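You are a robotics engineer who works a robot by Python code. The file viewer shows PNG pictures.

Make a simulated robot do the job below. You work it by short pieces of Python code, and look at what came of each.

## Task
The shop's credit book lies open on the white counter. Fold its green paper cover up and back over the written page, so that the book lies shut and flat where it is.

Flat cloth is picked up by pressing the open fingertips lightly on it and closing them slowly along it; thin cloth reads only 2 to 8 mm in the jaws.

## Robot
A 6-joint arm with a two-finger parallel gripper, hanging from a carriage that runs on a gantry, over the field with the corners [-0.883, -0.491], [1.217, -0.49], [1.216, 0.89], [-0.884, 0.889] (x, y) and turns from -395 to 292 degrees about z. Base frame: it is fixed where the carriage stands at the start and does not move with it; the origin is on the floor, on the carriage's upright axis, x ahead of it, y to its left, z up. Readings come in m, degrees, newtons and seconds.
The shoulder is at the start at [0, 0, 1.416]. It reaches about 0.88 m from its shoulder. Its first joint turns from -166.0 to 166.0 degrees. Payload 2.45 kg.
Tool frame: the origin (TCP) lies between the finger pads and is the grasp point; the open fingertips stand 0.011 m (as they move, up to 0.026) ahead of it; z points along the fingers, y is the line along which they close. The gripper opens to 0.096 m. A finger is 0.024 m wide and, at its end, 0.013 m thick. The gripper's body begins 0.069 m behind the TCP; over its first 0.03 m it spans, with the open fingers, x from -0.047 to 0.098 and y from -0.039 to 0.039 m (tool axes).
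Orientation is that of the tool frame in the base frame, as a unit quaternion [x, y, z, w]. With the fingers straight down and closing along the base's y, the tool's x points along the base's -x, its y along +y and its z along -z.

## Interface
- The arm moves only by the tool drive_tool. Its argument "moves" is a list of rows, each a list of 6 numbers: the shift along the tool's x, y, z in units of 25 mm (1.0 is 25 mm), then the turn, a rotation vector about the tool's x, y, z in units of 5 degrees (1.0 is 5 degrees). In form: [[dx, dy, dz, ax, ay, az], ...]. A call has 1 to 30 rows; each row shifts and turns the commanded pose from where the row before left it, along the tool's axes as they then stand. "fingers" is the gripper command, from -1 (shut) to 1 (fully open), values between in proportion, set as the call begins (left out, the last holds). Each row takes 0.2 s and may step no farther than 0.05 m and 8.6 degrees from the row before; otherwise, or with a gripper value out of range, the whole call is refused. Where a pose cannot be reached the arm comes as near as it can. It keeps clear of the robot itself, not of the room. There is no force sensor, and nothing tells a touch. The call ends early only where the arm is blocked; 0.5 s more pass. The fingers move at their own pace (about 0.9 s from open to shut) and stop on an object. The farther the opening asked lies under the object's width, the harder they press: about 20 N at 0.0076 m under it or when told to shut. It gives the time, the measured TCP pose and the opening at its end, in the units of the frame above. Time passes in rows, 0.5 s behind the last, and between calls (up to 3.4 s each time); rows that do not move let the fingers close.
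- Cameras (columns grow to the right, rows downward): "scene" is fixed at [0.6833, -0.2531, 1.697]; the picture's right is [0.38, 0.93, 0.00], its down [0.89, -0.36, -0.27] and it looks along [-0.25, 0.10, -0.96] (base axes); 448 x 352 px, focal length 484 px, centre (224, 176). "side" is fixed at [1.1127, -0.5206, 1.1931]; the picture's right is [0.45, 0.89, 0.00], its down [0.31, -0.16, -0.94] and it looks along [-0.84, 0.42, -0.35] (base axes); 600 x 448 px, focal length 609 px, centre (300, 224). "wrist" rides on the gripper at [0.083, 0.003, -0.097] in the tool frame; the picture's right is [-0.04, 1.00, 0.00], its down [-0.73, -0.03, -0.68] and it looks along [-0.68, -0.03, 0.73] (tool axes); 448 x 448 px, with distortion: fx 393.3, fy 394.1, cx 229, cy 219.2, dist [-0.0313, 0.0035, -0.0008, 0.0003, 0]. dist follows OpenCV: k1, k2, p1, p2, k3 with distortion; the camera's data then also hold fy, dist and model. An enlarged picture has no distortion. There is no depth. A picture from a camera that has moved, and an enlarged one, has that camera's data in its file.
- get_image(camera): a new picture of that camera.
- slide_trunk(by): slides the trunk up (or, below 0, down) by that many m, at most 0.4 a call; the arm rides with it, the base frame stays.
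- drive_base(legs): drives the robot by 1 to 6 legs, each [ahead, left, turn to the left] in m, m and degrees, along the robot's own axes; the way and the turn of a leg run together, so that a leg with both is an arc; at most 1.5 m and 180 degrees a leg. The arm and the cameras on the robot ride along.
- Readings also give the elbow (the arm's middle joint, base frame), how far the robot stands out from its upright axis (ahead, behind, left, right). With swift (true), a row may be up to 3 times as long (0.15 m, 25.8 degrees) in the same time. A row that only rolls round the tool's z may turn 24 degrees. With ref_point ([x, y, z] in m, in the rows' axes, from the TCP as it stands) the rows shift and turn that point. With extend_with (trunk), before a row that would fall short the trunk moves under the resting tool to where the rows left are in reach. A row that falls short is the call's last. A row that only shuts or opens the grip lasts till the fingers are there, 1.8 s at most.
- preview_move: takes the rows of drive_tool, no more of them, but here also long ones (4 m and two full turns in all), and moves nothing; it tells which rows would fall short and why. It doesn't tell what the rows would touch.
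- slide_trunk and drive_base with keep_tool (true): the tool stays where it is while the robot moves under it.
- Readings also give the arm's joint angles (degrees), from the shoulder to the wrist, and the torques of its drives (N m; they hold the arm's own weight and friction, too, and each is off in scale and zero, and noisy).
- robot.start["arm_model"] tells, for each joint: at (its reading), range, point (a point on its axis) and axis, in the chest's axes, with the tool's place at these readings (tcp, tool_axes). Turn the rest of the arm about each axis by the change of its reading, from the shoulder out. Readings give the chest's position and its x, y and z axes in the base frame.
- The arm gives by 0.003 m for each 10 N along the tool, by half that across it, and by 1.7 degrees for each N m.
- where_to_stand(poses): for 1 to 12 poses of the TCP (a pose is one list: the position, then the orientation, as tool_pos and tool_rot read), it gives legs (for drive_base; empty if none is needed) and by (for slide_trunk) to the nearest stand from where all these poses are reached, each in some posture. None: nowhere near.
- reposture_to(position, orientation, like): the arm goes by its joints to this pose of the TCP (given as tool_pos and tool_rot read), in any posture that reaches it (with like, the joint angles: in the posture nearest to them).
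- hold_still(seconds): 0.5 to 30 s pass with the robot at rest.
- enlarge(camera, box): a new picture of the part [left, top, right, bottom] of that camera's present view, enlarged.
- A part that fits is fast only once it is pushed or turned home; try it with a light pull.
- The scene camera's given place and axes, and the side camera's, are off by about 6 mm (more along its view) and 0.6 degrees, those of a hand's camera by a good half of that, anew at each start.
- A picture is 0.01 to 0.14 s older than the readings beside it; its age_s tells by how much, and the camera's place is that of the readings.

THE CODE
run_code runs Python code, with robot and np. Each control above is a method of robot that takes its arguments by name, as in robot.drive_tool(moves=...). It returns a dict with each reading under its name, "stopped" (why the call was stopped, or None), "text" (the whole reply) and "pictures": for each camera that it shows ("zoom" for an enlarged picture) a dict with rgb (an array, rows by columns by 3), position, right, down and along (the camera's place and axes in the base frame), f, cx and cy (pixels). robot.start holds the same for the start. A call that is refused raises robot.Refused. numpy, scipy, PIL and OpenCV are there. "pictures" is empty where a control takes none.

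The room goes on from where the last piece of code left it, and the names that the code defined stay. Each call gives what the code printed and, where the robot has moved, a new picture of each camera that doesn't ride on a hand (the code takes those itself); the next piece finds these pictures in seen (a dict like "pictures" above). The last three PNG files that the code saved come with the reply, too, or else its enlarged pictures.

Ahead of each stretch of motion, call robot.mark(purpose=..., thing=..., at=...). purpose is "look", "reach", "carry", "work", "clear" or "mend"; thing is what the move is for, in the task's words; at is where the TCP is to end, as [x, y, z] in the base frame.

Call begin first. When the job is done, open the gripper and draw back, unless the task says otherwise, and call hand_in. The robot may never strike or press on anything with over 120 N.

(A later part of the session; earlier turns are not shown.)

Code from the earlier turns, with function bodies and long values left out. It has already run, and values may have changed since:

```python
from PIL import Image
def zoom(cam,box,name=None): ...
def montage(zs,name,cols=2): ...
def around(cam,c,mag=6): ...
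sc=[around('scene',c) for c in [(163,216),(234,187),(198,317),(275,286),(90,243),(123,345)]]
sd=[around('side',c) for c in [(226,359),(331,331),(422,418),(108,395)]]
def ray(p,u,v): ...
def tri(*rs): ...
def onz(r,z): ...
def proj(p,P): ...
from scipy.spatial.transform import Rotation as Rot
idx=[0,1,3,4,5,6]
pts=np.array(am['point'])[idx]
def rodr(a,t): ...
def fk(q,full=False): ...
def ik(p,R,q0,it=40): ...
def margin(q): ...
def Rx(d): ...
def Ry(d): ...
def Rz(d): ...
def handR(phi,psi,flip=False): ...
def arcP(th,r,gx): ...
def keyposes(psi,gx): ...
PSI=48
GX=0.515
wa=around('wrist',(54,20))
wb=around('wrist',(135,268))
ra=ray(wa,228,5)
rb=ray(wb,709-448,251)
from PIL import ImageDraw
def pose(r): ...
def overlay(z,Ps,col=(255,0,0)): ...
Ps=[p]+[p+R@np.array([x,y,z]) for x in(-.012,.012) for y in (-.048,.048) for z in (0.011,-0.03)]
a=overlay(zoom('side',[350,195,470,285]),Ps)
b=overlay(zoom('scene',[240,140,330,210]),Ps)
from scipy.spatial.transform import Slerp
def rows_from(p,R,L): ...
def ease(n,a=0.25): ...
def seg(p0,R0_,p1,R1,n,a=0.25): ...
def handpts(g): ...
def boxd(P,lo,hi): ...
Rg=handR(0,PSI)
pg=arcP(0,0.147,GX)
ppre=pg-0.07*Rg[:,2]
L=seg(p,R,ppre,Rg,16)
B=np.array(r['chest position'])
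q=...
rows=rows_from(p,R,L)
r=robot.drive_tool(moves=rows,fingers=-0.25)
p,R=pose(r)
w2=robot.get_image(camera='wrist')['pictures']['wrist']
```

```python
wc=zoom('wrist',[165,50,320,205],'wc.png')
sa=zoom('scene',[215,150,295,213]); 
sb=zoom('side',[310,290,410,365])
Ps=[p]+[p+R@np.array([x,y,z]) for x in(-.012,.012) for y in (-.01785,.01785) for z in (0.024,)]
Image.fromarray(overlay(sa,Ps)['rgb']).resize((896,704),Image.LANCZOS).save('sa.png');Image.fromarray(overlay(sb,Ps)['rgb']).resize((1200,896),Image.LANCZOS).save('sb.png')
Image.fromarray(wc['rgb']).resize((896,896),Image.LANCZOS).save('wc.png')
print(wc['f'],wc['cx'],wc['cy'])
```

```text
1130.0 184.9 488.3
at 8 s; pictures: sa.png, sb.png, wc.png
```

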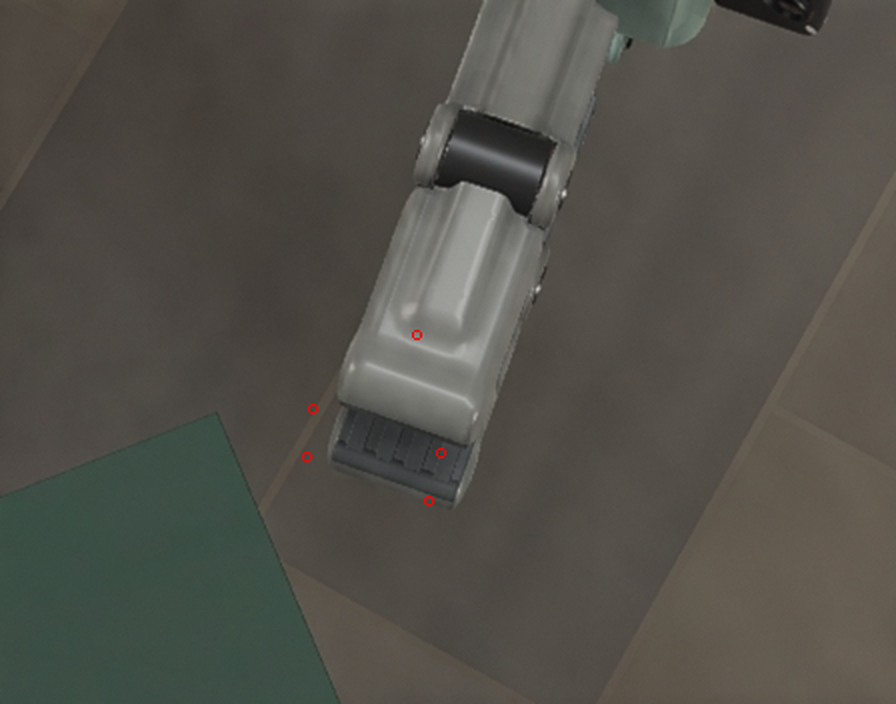

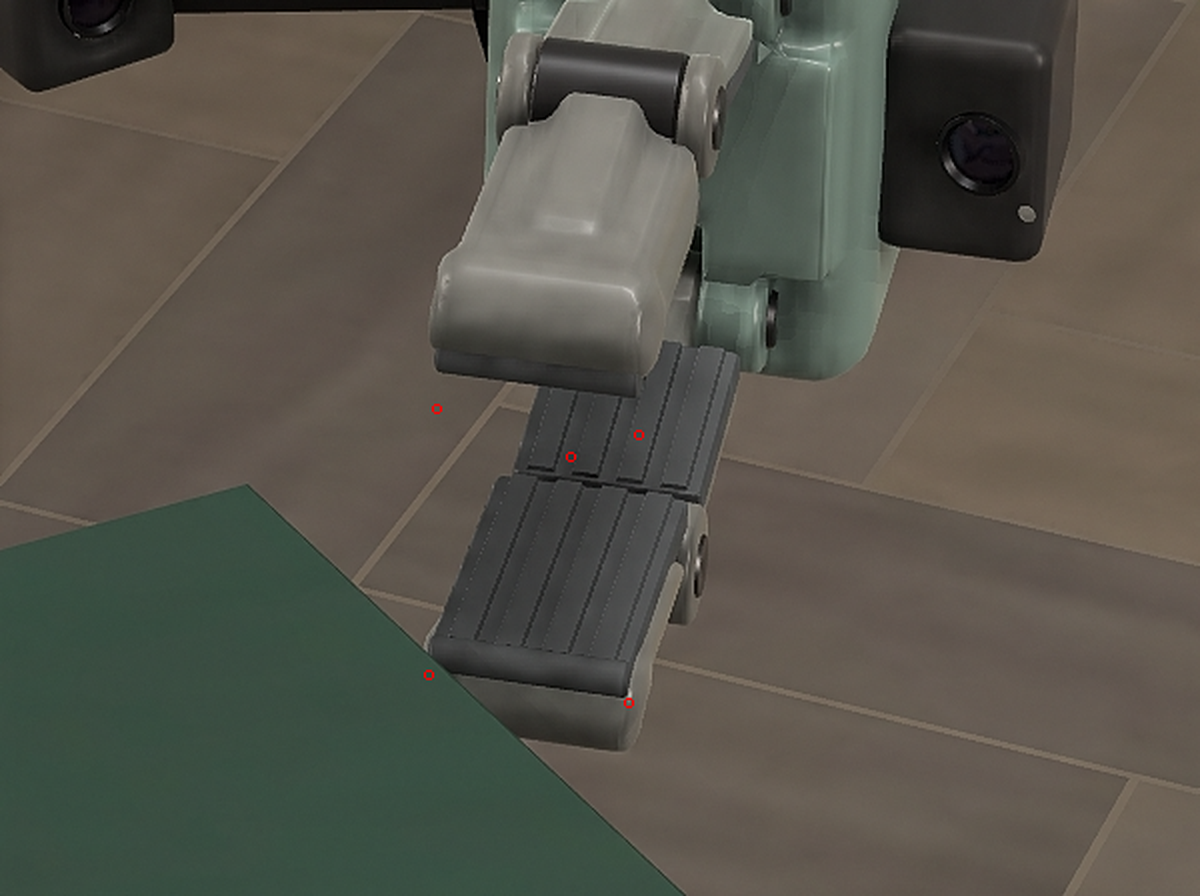

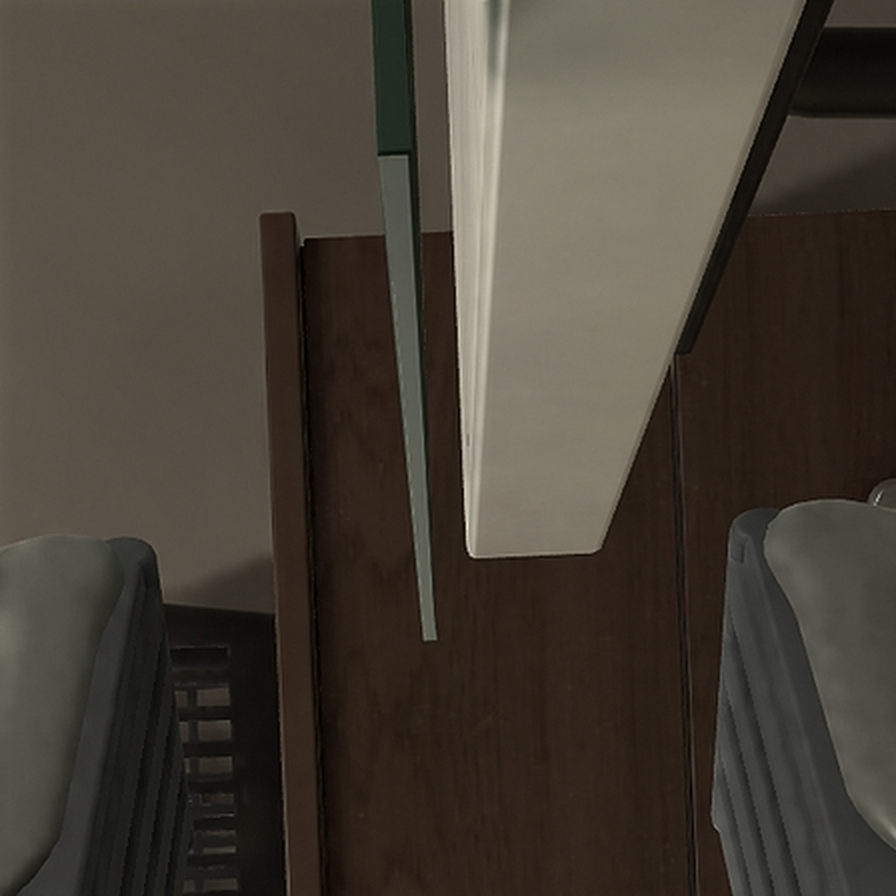

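```python
def ray2(z,u,v): return ray(z,(u+0.5)/2-0.5,(v+0.5)/2-0.5)
def onx(r_,x): o,d=r_; return o+d*(x-o[0])/d[0]
def ontoolx(r_,x):
    o,d=r_; o=R.T@(o-p); d=R.T@d; return o+d*(x-o[0])/d[0]
print('pad corners in tool',ontoolx(ray2(wc,158,565),0.012),ontoolx(ray2(wc,729,545),0.012))
print('knuckles',ontoolx(ray2(w2,263,466),0.014),ontoolx(ray2(w2,721,451),0.014))
print('cover near',onx(ray2(wc,394,155),0.464),'far',onx(ray2(wc,430,640),0.673))
# fixed cameras vs the fingertip pad centres
up_s=ray2(sb,536,385); lo_s=ray2(sb,530,652)
lo_c=ray2(sa,397,476)
for n,r_,y in (('side up',up_s,-.01785),('side lo',lo_s,.01785),('scene lo',lo_c,.01785)):
    P=p+R@np.array([0,y,0.024]); o,d=r_; print(n,P-(o+d*((P-o)@d)))
def corr(r_,ref,P):
    o,d=ref; e=P-(o+d*((P-o)@d)); return (r_[0]+e,r_[1])
Plo=p+R@np.array([0,.01785,0.024])
for n,a,b in (('hinge -x',ray(sc[0],218,173),ray(sd[0],300,220)),('free -x',ray(sc[1],674-448,175),ray(sd[1],897-600,221)),('free +x',ray(sc[3],680-448,528-352),ray(sd[2],305,711-448)),('page',ray(sc[4],219,896-704),ray(sd[3],891-600,662-448)),('spot',ray(sc[4],157,998-704),ray(sd[3],749-600,816-448))):
    print(n,tri(corr(a,lo_c,Plo),corr(b,lo_s,Plo)))
```

```text
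pad corners in tool [ 0.012  -0.0115  0.0171] [0.012  0.0213 0.0172]
knuckles [ 0.014  -0.0239 -0.0245] [ 0.014   0.0334 -0.0242]
cover near [ 0.464  -0.1442  0.7468] far [ 0.673  -0.1456  0.7448]
side up [ 0.002  -0.0008 -0.0038]
side lo [ 0.0019 -0.0011 -0.0037]
scene lo [-0.0014 -0.0051 -0.0005]
hinge -x (array([ 0.4614, -0.3017,  0.7515]), [1.3909627472819222e-06, 1.3909627473753368e-06])
free -x (array([ 0.4612, -0.1461,  0.752 ]), [0.0001480443055693466, 0.00014804430556932986])
free +x (array([ 0.6719, -0.1462,  0.7512]), [0.00012085578194950438, 0.00012085578194945208])
page (array([ 0.4638, -0.4542,  0.7483]), [0.000504982245532656, 0.0005049822455325678])
spot (array([ 0.4854, -0.4855,  0.7373]), [0.00036726953945724036, 0.00036726953945745785])
at 8 s; pictures: none, as the robot has not moved
```

```python
HY,HZ=-0.3017,0.7513
pg=arcP(0,0.147,GX)
L=seg(p,R,pg,Rg,5,0.35)
rows=rows_from(p,R,L)
robot.mark(purpose='reach',thing='green paper cover',at=[float(x) for x in pg])
r=robot.drive_tool(moves=rows)
print(r['text']); p,R=pose(r); print(p-pg,np.degrees(Rot.from_matrix(Rg.T@R).as_rotvec()))
w3=robot.get_image(camera='wrist')['pictures']['wrist']
Image.fromarray(w3['rgb']).resize((896,896),Image.LANCZOS).save('w3.png')
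sa=zoom('scene',[200,170,300,250],'sa.png')
```

```text
clock: 9.1
tool_pos: [0.5181, -0.1554, 0.7501]
tool_rot: [0.289, -0.646, 0.647, -0.284]
width: 0.0357
joint angles: [-24.6, 20.1, 0.0, 36.3, -103.5, -70.8, 35.6]
joint torques: [-0.26, 14.64, 0.54, 5.96, -1.23, -0.98, -0.05]
elbow: [0.1421, -0.1039, 0.9475]
joints allow a turn about the tool's z of: [130.0, -200.0]
trunk travel left (down, up): [-0.303, 0.299]
robot x, y, heading: [0.0037, -0.1698, -0.2]
stands out: [0.545, 0.094, 0.226, 0.124]
chest position: [0.001, -0.1673, 1.2682]
chest axes: [[1.0, -0.0015, 0.0], [0.0015, 1.0, 0.0], [0.0, 0.0, 1.0]]
[ 0.0031 -0.0007 -0.0012] [-0.0908  0.1984 -0.4031]
at 9 s; pictures: scene, side, w3.png, sa.png
```

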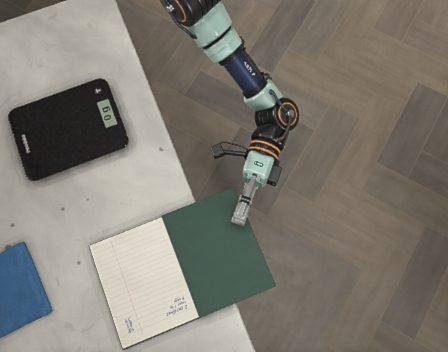

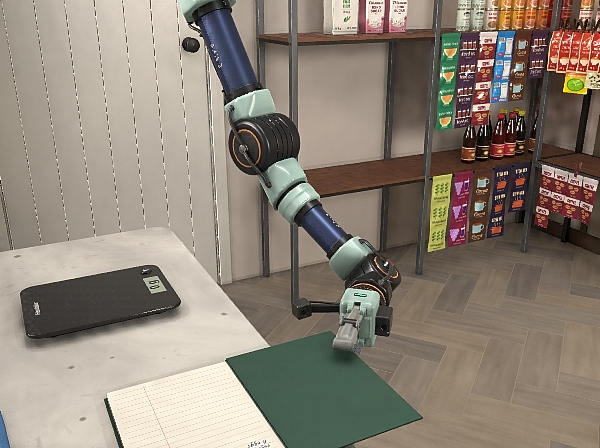

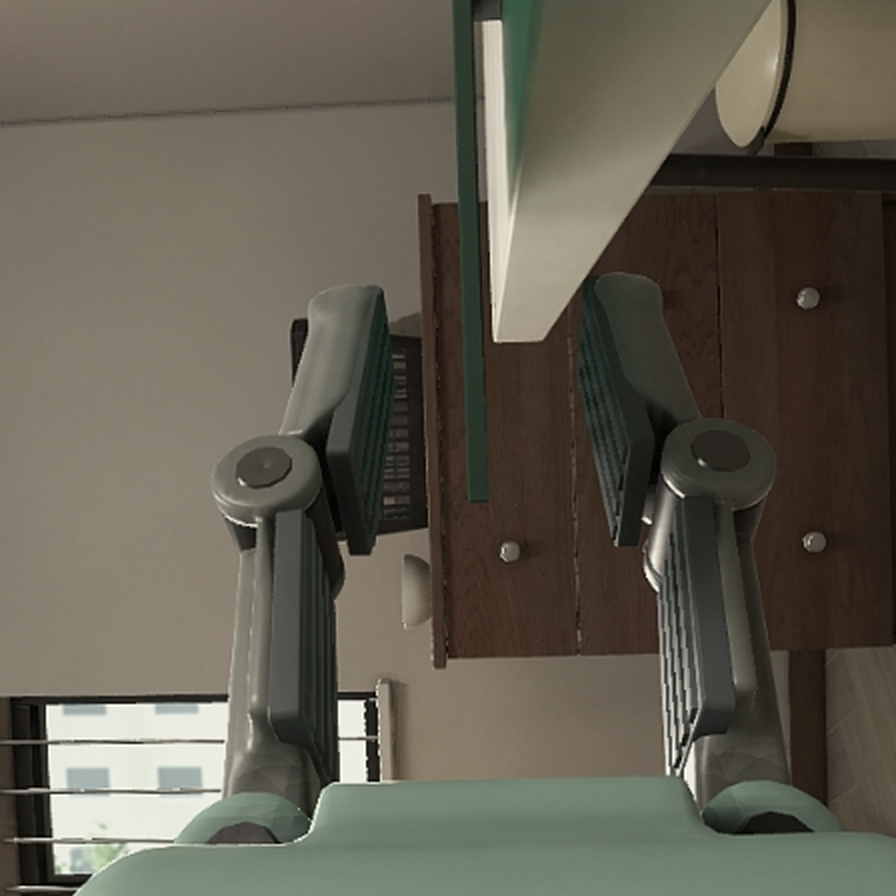

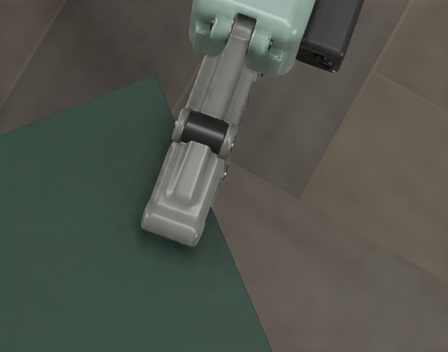

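```python
robot.mark(purpose='reach',thing='green paper cover',at=[0.517,-0.1555,0.7517])
r=robot.drive_tool(moves=[[0,-0.06,0,0,0,0],[0,0,0,0,0,0]],fingers=-1)
print(r['text']); p,R=pose(r); print(p-pg,np.degrees(Rot.from_matrix(Rg.T@R).as_rotvec()))
w4=robot.get_image(camera='wrist')['pictures']['wrist']
Image.fromarray(w4['rgb']).resize((896,896),Image.LANCZOS).save('w4.png')
sd2=[around('side',c) for c in [(226,359),(331,331),(422,418),(108,395)]]
montage(sd2,'sd.png',2)
```

```text
clock: 9.6
tool_pos: [0.5182, -0.154, 0.7511]
tool_rot: [0.288, -0.645, 0.648, -0.285]
width: 0.0021
joint angles: [-24.7, 19.9, 0.0, 36.9, -103.3, -70.8, 35.2]
joint torques: [-0.13, 15.22, 0.51, 5.38, -1.17, -0.71, -0.14]
elbow: [0.1445, -0.1032, 0.9513]
joints allow a turn about the tool's z of: [130.0, -200.0]
trunk travel left (down, up): [-0.303, 0.299]
robot x, y, heading: [0.0037, -0.1698, -0.2]
stands out: [0.545, 0.094, 0.227, 0.124]
chest position: [0.0011, -0.1674, 1.2682]
chest axes: [[1.0, -0.0015, 0.0001], [0.0015, 1.0, 0.0], [-0.0001, 0.0, 1.0]]
[ 0.0032  0.0007 -0.0002] [ 0.1232  0.1984 -0.3209]
at 10 s; pictures: scene, side, w4.png, sd.png
```

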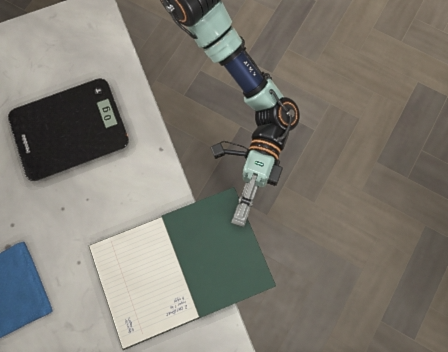

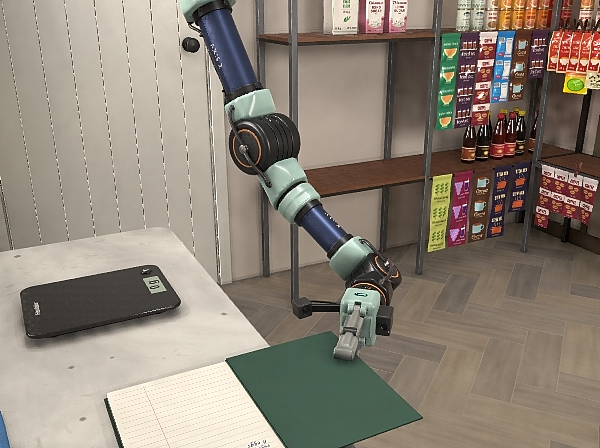

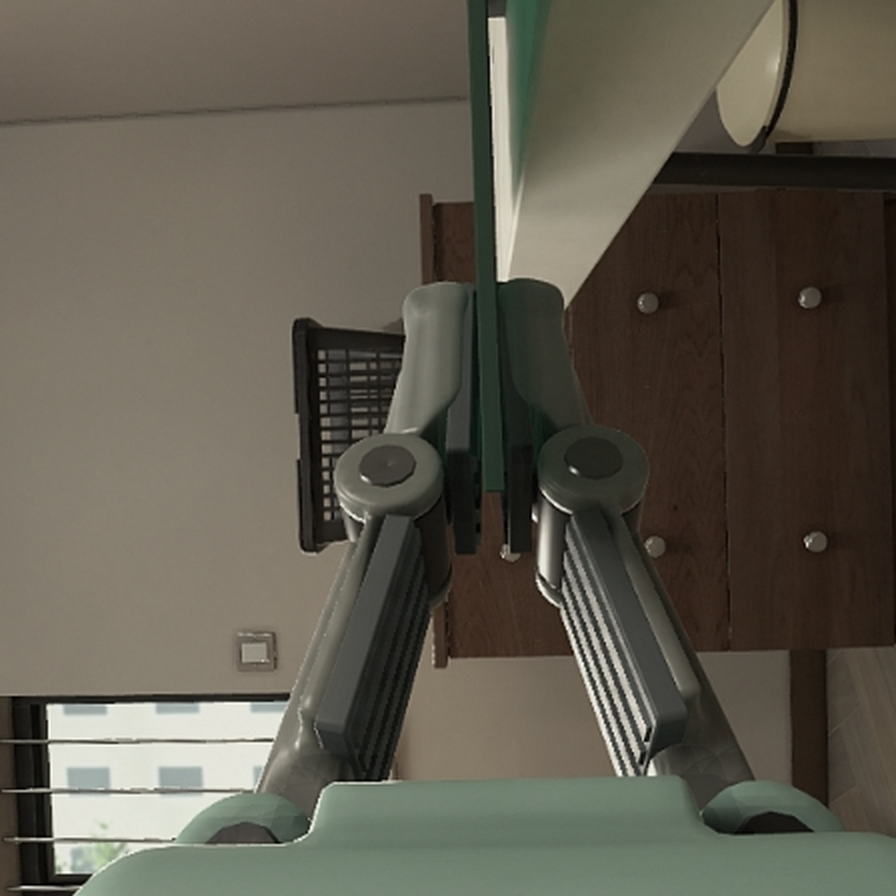

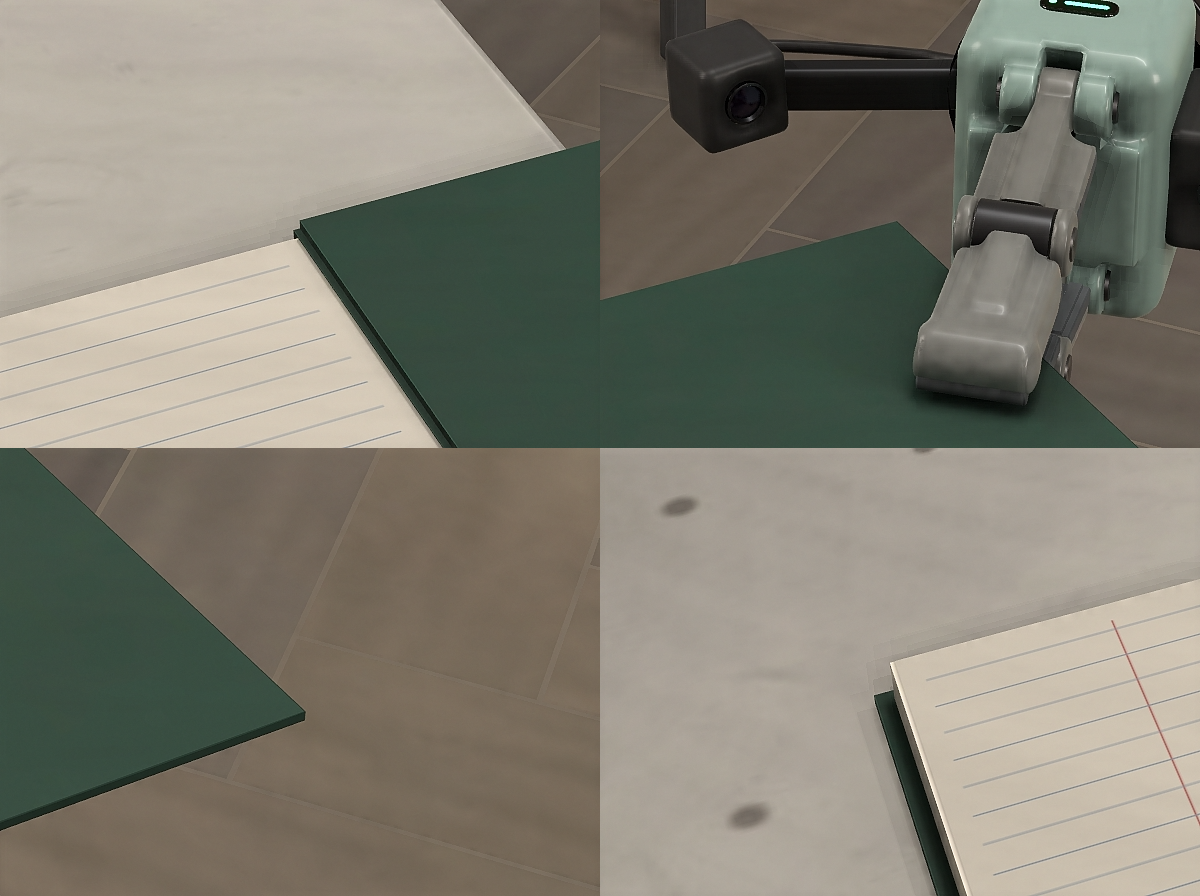

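```python
p0=np.array([0.518,-0.1547,0.7513]); C=np.array([0.518,HY,HZ+0.0005])
TH=140
L=[(C+Rx(TH*s)@(p0-C),Rx(TH*s)@Rg) for s in ease(25,0.18)]
rows=rows_from(p0,Rg,L)
B=np.array(r['chest position']); q=np.array(r['joint angles'])[idx]; Q=[]
for pn,Rn in L:
    q,ok=ik(pn-B,Rn,q); Q.append(q); assert ok
Q=np.array(Q); print('margins',np.min([margin(q) for q in Q],0),'max step',np.abs(np.diff(Q,axis=0)).max(0))
print(np.round(rows,2)[[0,1,2,12,-1]], L[-1][0])
pv=robot.preview_move(moves=rows)['text']; print(pv)
if 'every row is in reach' in pv:
    robot.mark(purpose='work',thing='green paper cover',at=[float(x) for x in L[-1][0]])
    r=robot.drive_tool(moves=rows)
    pc,Rc=L[-1]
    print(r['text']); p,R=pose(r); print(p-pc,np.degrees(Rot.from_matrix(Rc.T@R).as_rotvec()))
    w5=robot.get_image(camera='wrist')['pictures']['wrist']
    Image.fromarray(w5['rgb']).resize((896,896),Image.LANCZOS).save('w5.png')
    zoom('side',[60,230,350,448],'s5.png')
```

```text
margins [118.3596  69.2711  33.8928  62.9783  33.3812 139.5033] max step [5.0657 2.8573 9.7841 9.0777 2.3467 5.241 ]
[[ 0.   -0.17  0.   -0.22 -0.    0.25]
 [ 0.01 -0.32  0.01 -0.42 -0.    0.46]
 [ 0.01 -0.47  0.01 -0.61  0.    0.67]
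 [ 0.03 -0.66  0.02 -0.86  0.    0.96]
 [ 0.   -0.17  0.   -0.22  0.    0.25]] [ 0.518  -0.414   0.8467]
every row is in reach
clock: 15.1
tool_pos: [0.5173, -0.4133, 0.8494]
tool_rot: [0.172, 0.83, 0.383, 0.366]
width: 0.0021
joint angles: [45.4, 28.3, 0.0, 63.5, 63.5, -81.9, -26.2]
joint torques: [0.2, 18.55, 0.27, 6.73, 1.7, 0.32, 0.08]
elbow: [0.1404, -0.3073, 0.9756]
joints allow a turn about the tool's z of: [190.0, -140.0]
trunk travel left (down, up): [-0.303, 0.299]
robot x, y, heading: [0.0037, -0.1698, -0.2]
stands out: [0.545, 0.097, 0.108, 0.42]
chest position: [0.001, -0.1672, 1.2682]
chest axes: [[1.0, -0.0014, -0.0001], [0.0014, 1.0, 0.0001], [0.0001, -0.0001, 1.0]]
[-0.0007  0.0007  0.0027] [ 0.4393  0.2706 -0.0442]
at 15 s; pictures: scene, side, w5.png, s5.png
```

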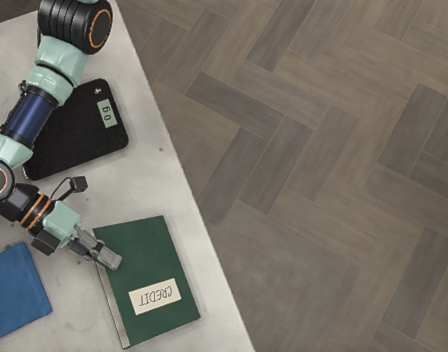

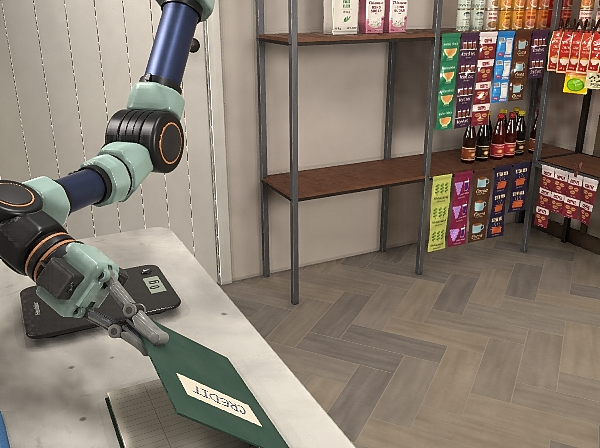

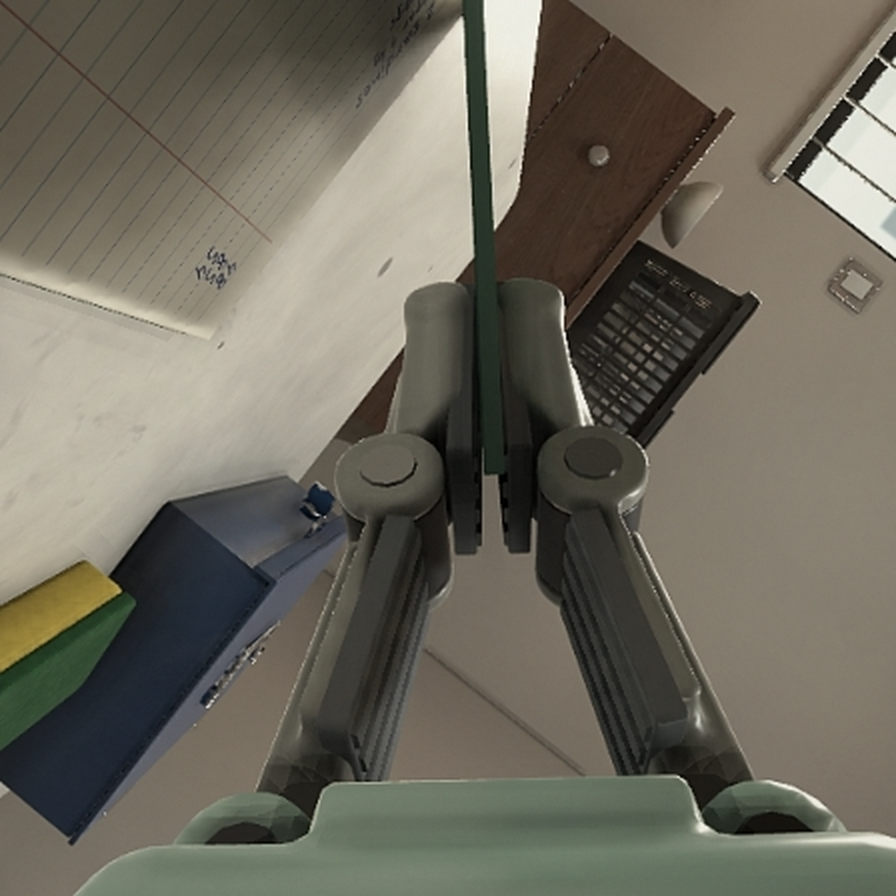

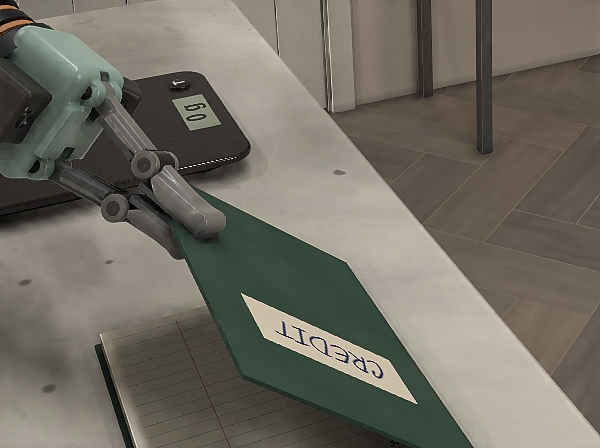

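```python
sc2=[around('scene',c) for c in [(163,216),(198,317),(90,243),(123,345)]]
sd2=[around('side',c) for c in [(226,359),(108,395),(150,335),(178,410)]]
montage(sc2,'sc.png',2); montage(sd2,'sd.png',2)
```

```text
at 15 s; pictures: sc.png, sd.png
```

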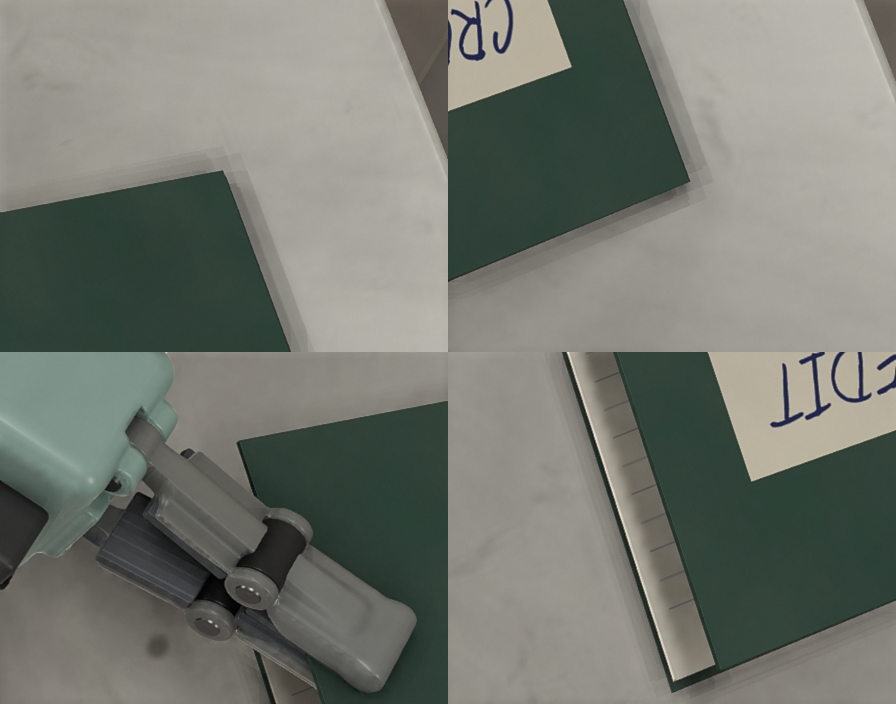

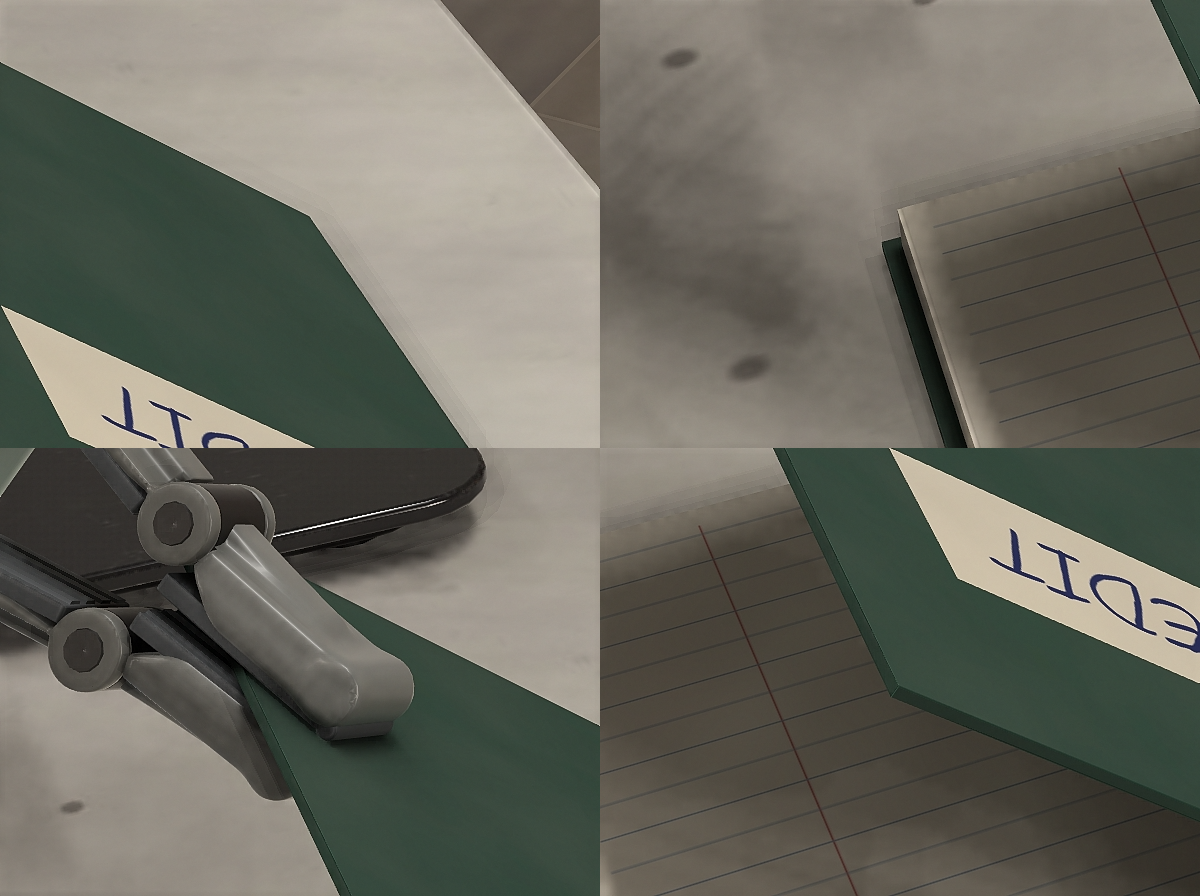

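```python
H=np.array([0.5176,-0.300,0.7513]); pa=np.array([0.5176,-0.4135,0.8478]); Ra=Rc
G=0.025; PH=145
def er(a): return np.array([0,np.cos(np.radians(a)),np.sin(np.radians(a))])
Rl=handR(PH,PSI); n_=Rl[:,1]
def lay(th,rho,dx=0):
    E=H+0.155*er(th)-0.001*n_
    return E-rho*er(PH)+G/2*n_+np.array([dx,0,0])
L=[(H+Rx(a)@(pa-H),Rx(a)@Ra) for a in (0.8,2.6,5)]
print(L[-1][0],lay(149.5,0.006))
for th,rho in ((152.5,0.004),(156,0.0015),(159.5,-0.001),(163,-0.004),(166,-0.0065),(168.5,-0.009),(170,-0.0105)):
    L.append((lay(th,rho),Rl))
fing=np.array([[x,y,z] for x in(-.012,.012) for y in (-G/2,-G/2-.013) for z in (0.025,-0.015)])
for pn,Rn in L:
    P=pn+fing@Rn.T; print(pn,'finger low',P[P[:,2].argmin()],'bbox low',(pn+handpts(G)@Rn.T)[:,2].min().round(4))
rows=rows_from(pa,Ra,L)
pv=robot.preview_move(moves=rows)['text']; print(pv)
print(np.round(rows,2))
```

```text
[ 0.5176 -0.4215  0.8375] [ 0.5176 -0.422   0.8359]
[ 0.5176 -0.4148  0.8462] finger low [ 0.5281 -0.4111  0.8102] bbox low 0.7991
[ 0.5176 -0.4178  0.8426] finger low [ 0.5281 -0.4129  0.8067] bbox low 0.7954
[ 0.5176 -0.4215  0.8375] finger low [ 0.5281 -0.4151  0.8019] bbox low 0.7903
[ 0.5176 -0.4276  0.83  ] finger low [ 0.5281 -0.4212  0.7944] bbox low 0.7828
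[ 0.5176 -0.4338  0.8229] finger low [ 0.5281 -0.4274  0.7873] bbox low 0.7757
[ 0.5176 -0.4394  0.8156] finger low [ 0.5281 -0.433   0.78  ] bbox low 0.7683
[ 0.5176 -0.4449  0.8083] finger low [ 0.5281 -0.4385  0.7727] bbox low 0.7611
[ 0.5176 -0.4491  0.8019] finger low [ 0.5281 -0.4427  0.7663] bbox low 0.7547
[ 0.5176 -0.4527  0.7968] finger low [ 0.5281 -0.4463  0.7612] bbox low 0.7495
[ 0.5176 -0.4547  0.7937] finger low [ 0.5281 -0.4483  0.7581] bbox low 0.7464
would fall short: row 10 (row 10: the arm is stretched; short by 0.004 m and 0.0 degrees; the last pose is in reach with the trunk moved by -0.1 m; with extend_with the robot looks for a place from which the rows are in reach)
[[ 0.   -0.08  0.   -0.11  0.    0.12]
 [ 0.   -0.19  0.   -0.24 -0.    0.27]
 [ 0.   -0.25  0.   -0.32 -0.    0.36]
 [-0.02 -0.39 -0.02 -0.    0.    0.  ]
 [-0.03 -0.37 -0.03  0.    0.    0.  ]
 [-0.01 -0.37 -0.01  0.    0.    0.  ]
 [-0.01 -0.36 -0.01  0.    0.    0.  ]
 [ 0.01 -0.31  0.01  0.    0.    0.  ]
 [ 0.   -0.25  0.    0.    0.    0.  ]
 [ 0.   -0.15  0.    0.    0.    0.  ]]
at 15 s; pictures: scene, side
```

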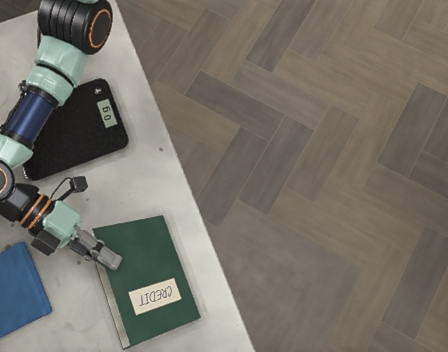

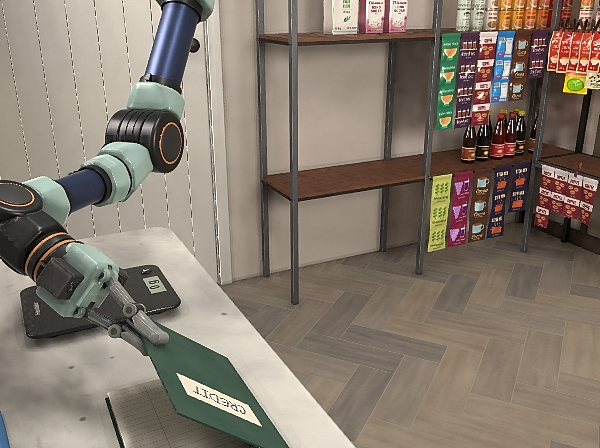

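```python
B=np.array(r['chest position']); q0=np.array(r['joint angles'])[idx]
def mk(PH,psi,dxe):
    def lay(th,rho,dx,ph,ps):
        Rl=handR(ph,ps); n_=Rl[:,1]
        E=H+0.155*er(th)-0.001*n_
        return (E-rho*er(ph)+G/2*n_+np.array([dx,0,0]),Rl)
    return lay
for ph,ps,dx in ((145,48,0),(140,48,0),(135,48,0),(140,48,-0.015),(135,48,-0.015),(140,53,-0.015),(135,53,-0.015),(130,48,-0.015)):
    lay=mk(ph,ps,dx); out=[]
    for th,rho,ex in ((170,-0.0105,0),(176,-0.0256,-0.012)):
        pn,Rn=lay(th,rho,dx+ex,ph,ps); q,ok=ik(pn-B,Rn,q0); W=pn-0.222*Rn[:,2]
        out+= [q.round(0),ok,round(np.linalg.norm(W-B),3)]
    print(ph,ps,dx,*out)
print(np.linalg.norm(pts[2]-pts[1])+np.linalg.norm(pts[4]-pts[2]))
```

```text
145 48 0 [ 49.  46.  17.  71. -76. -51.] False 0.665 [ 51.  43.  24.  69. -79. -48.] False 0.672
140 48 0 [ 49.  40.  31.  67. -76. -46.] True 0.654 [ 51.  44.  23.  68. -76. -52.] True 0.659
135 48 0 [ 48.  36.  41.  64. -76. -44.] True 0.642 [ 50.  37.  38.  64. -76. -47.] True 0.646
140 48 -0.015 [ 50.  36.  38.  66. -79. -44.] True 0.646 [ 52.  39.  33.  67. -79. -47.] True 0.652
135 48 -0.015 [ 49.  33.  46.  63. -78. -42.] True 0.634 [ 51.  34.  43.  63. -78. -45.] True 0.639
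140 53 -0.015 [ 50.  32.  44.  70. -76. -43.] True 0.638 [ 52.  34.  39.  70. -77. -47.] True 0.644
135 53 -0.015 [ 49.  30.  50.  67. -74. -43.] True 0.627 [ 51.  31.  47.  67. -75. -45.] True 0.632
130 48 -0.015 [ 48.  30.  53.  60. -76. -42.] True 0.622 [ 50.  31.  51.  60. -77. -44.] True 0.626
0.6620089953371462
at 15 s; pictures: none, as the robot has not moved
```

```python
lay=mk(140,48,0)
print(pa,lay(144.3,0.006,0,140,48)[0])
L=[(pa,Ra)]
ss=ease(8,0.25)
for s in ss:
    L.append(lay(144.3+25.7*s,0.006-0.0165*s,-0.016*s,140,48))
for pn,Rn in L:
    P=pn+fing@Rn.T; print(pn,'finger low',P[P[:,2].argmin()],'bbox low',(pn+handpts(G)@Rn.T)[:,2].min().round(4))
rows=rows_from(pa,Ra,L); rows[0]=[0,0,0,0,0,0]
pv=robot.preview_move(moves=rows)['text']; print(pv)
if 'every row is in reach' in pv:
    robot.mark(purpose='work',thing='green paper cover',at=[float(x) for x in L[-1][0]])
    r=robot.drive_tool(moves=rows,fingers=-0.48)
    pc,Rc=L[-1]
    print(r['text']); p,R=pose(r); print(p-pc,np.degrees(Rot.from_matrix(Rc.T@R).as_rotvec()))
    w6=robot.get_image(camera='wrist')['pictures']['wrist']
    Image.fromarray(w6['rgb']).resize((896,896),Image.LANCZOS).save('w6.png')
    zoom('side',[30,320,200,448],'s6.png')
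```

```text
[ 0.5176 -0.4135  0.8478] [ 0.5176 -0.4139  0.8467]
[ 0.5176 -0.4135  0.8478] finger low [ 0.5281 -0.4102  0.8118] bbox low 0.8008
[ 0.5166 -0.4171  0.8439] finger low [ 0.5272 -0.4138  0.8079] bbox low 0.7969
[ 0.5144 -0.4239  0.8373] finger low [ 0.525  -0.4206  0.8013] bbox low 0.7903
[ 0.512  -0.4308  0.8297] finger low [ 0.5226 -0.4276  0.7937] bbox low 0.7827
[ 0.5096 -0.4372  0.8217] finger low [ 0.5201 -0.4339  0.7857] bbox low 0.7747
[ 0.5072 -0.4428  0.8135] finger low [ 0.5177 -0.4396  0.7775] bbox low 0.7665
[ 0.5048 -0.4478  0.805 ] finger low [ 0.5153 -0.4446  0.769 ] bbox low 0.758
[ 0.5026 -0.4517  0.7973] finger low [ 0.5131 -0.4485  0.7613] bbox low 0.7503
[ 0.5016 -0.4533  0.7938] finger low [ 0.5121 -0.45    0.7578] bbox low 0.7468
every row is in reach
clock: 17.7
tool_pos: [0.5021, -0.4545, 0.7941]
tool_rot: [0.173, 0.829, 0.385, 0.367]
width: 0.0247
joint angles: [49.8, 36.6, 0.0, 38.1, 66.3, -78.7, -43.6]
joint torques: [0.16, 20.49, 0.61, 6.18, 1.56, -0.2, -0.11]
elbow: [0.154, -0.3531, 1.0052]
joints allow a turn about the tool's z of: [210.0, -130.0]
trunk travel left (down, up): [-0.303, 0.299]
robot x, y, heading: [0.0037, -0.1698, -0.2]
stands out: [0.53, 0.097, 0.108, 0.454]
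chest position: [0.0011, -0.1674, 1.2682]
chest axes: [[1.0, -0.0015, 0.0], [0.0015, 1.0, -0.0001], [0.0, 0.0001, 1.0]]
[ 0.0005 -0.0012  0.0003] [0.2276 0.1285 0.1107]
at 18 s; pictures: scene, side, w6.png, s6.png
```

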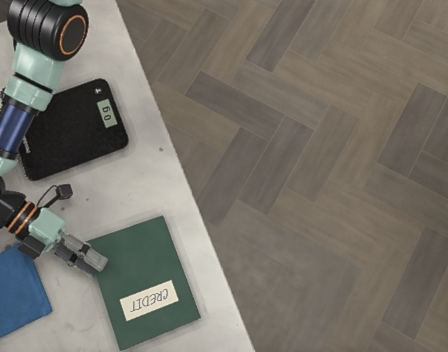

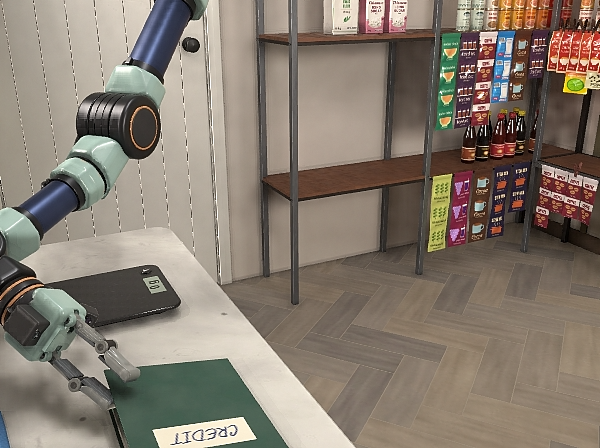

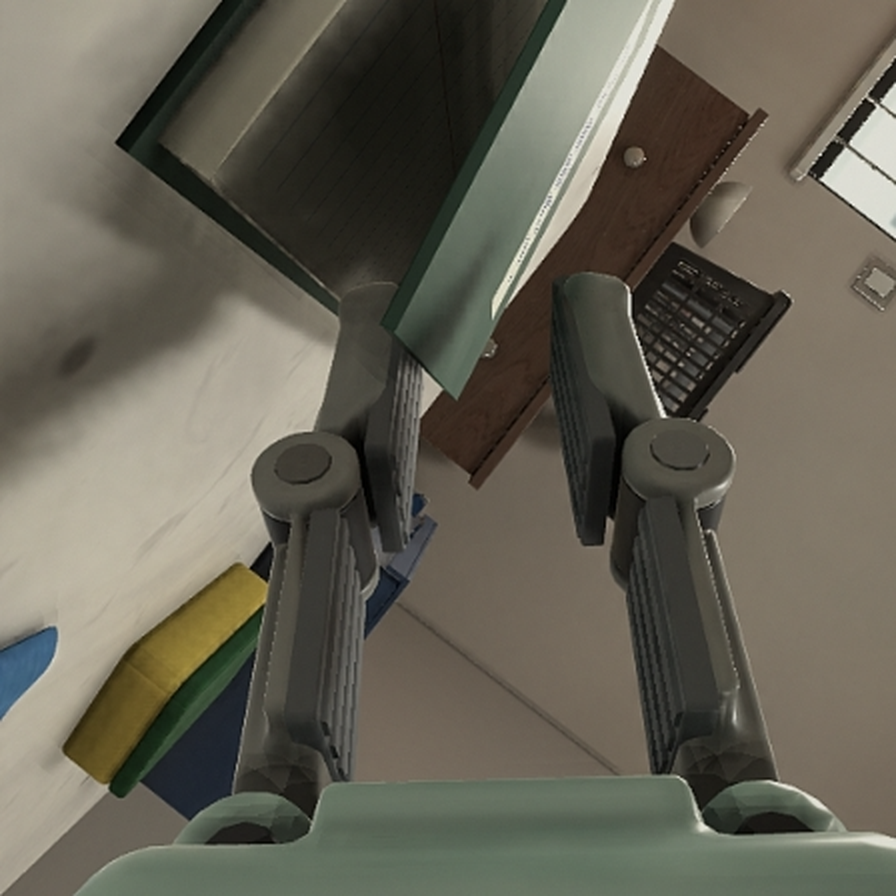

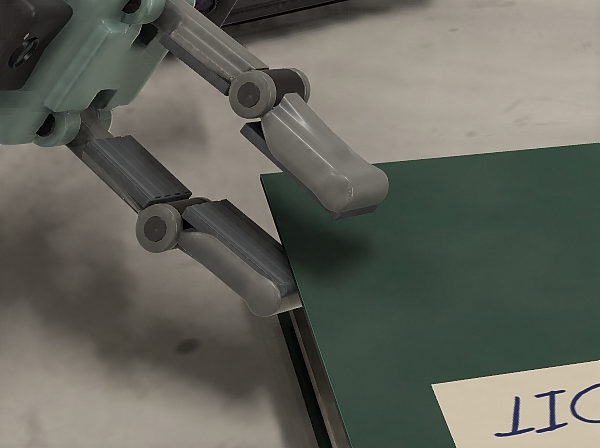

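```python
L=[lay(171.2,-0.0135,-0.019,140,48),lay(173,-0.0185,-0.024,140,48),lay(175.2,-0.025,-0.031,140,48)]
L+=[(np.array(P),Rc) for P in ([0.478,-0.475,0.789],[0.468,-0.484,0.795],[0.457,-0.490,0.811],[0.447,-0.493,0.838],[0.438,-0.494,0.868],[0.432,-0.494,0.892],[0.430,-0.494,0.902])]
q=np.array(r['joint angles'])[idx]
for pn,Rn in L:
    q,ok=ik(pn-B,Rn,q)
    P=pn+fing@Rn.T; print(pn,'finger low',P[P[:,2].argmin()],'gap to pages',round(boxd(P,[.461,-.455,.737],[.673,-.3,.749]),4),'bbox low',(pn+handpts(G)@Rn.T)[:,2].min().round(4),q.round(0),ok)
rows=rows_from(pc,Rc,L)
pv=robot.preview_move(moves=rows)['text']; print(pv)
if 'every row is in reach' in pv:
    robot.mark(purpose='clear',thing='green paper cover',at=[float(x) for x in L[-1][0]])
    r=robot.drive_tool(moves=rows[:5])  if False else robot.drive_tool(moves=rows)
    pc,Rc=L[-1]
    print(r['text'])
    w7=robot.get_image(camera='wrist')['pictures']['wrist']
    Image.fromarray(w7['rgb']).resize((896,896),Image.LANCZOS).save('w7.png')
    sc2=[around('scene',c) for c in [(163,216),(198,317),(90,243),(123,345)]]
    sd2=[around('side',c) for c in [(226,359),(108,395),(125,430),(275,430)]]
    montage(sc2,'sc.png',2); montage(sd2,'sd.png',2)
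```

```text
[ 0.4986 -0.4561  0.7925] finger low [ 0.5091 -0.4529  0.7565] gap to pages 0.0075 bbox low 0.7455 [ 50.  36.  38.  66. -79. -44.] True
[ 0.4936 -0.4606  0.7909] finger low [ 0.5041 -0.4574  0.7549] gap to pages 0.0063 bbox low 0.7439 [ 51.  37.  37.  66. -79. -45.] True
[ 0.4866 -0.4662  0.7891] finger low [ 0.4971 -0.463   0.7531] gap to pages 0.009 bbox low 0.7421 [ 52.  37.  36.  66. -80. -46.] True
[ 0.478 -0.475  0.789] finger low [ 0.4885 -0.4717  0.753 ] gap to pages 0.0163 bbox low 0.742 [ 53.  38.  35.  66. -81. -47.] True
[ 0.468 -0.484  0.795] finger low [ 0.4785 -0.4807  0.759 ] gap to pages 0.0265 bbox low 0.748 [ 55.  37.  37.  66. -83. -46.] True
[ 0.457 -0.49   0.811] finger low [ 0.4675 -0.4867  0.775 ] gap to pages 0.041 bbox low 0.764 [ 56.  35.  44.  65. -86. -42.] True
[ 0.447 -0.493  0.838] finger low [ 0.4575 -0.4897  0.802 ] gap to pages 0.0635 bbox low 0.791 [ 57.  32.  54.  64. -90. -36.] True
[ 0.438 -0.494  0.868] finger low [ 0.4485 -0.4907  0.832 ] gap to pages 0.0912 bbox low 0.821 [ 58.  31.  63.  65. -94. -30.] True
[ 0.432 -0.494  0.892] finger low [ 0.4425 -0.4907  0.856 ] gap to pages 0.1143 bbox low 0.845 [ 59.  30.  68.  65. -97. -26.] True
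[ 0.43  -0.494  0.902] finger low [ 0.4405 -0.4907  0.866 ] gap to pages 0.124 bbox low 0.855 [ 59.  30.  70.  65. -98. -24.] True
every row is in reach
clock: 20.2
tool_pos: [0.4305, -0.4959, 0.9051]
tool_rot: [0.173, 0.829, 0.384, 0.367]
width: 0.0247
joint angles: [58.8, 30.2, 0.0, 70.6, 65.0, -97.7, -23.7]
joint torques: [0.08, 18.13, 0.26, 6.41, 1.35, 0.11, -0.04]
elbow: [0.1106, -0.3445, 0.9799]
joints allow a turn about the tool's z of: [190.0, -140.0]
trunk travel left (down, up): [-0.303, 0.299]
robot x, y, heading: [0.0037, -0.1698, -0.2]
stands out: [0.459, 0.095, 0.108, 0.502]
chest position: [0.0011, -0.1674, 1.2682]
chest axes: [[1.0, -0.0015, 0.0], [0.0015, 1.0, 0.0], [0.0, 0.0, 1.0]]
at 20 s; pictures: scene, side, w7.png, sc.png, sd.png
```

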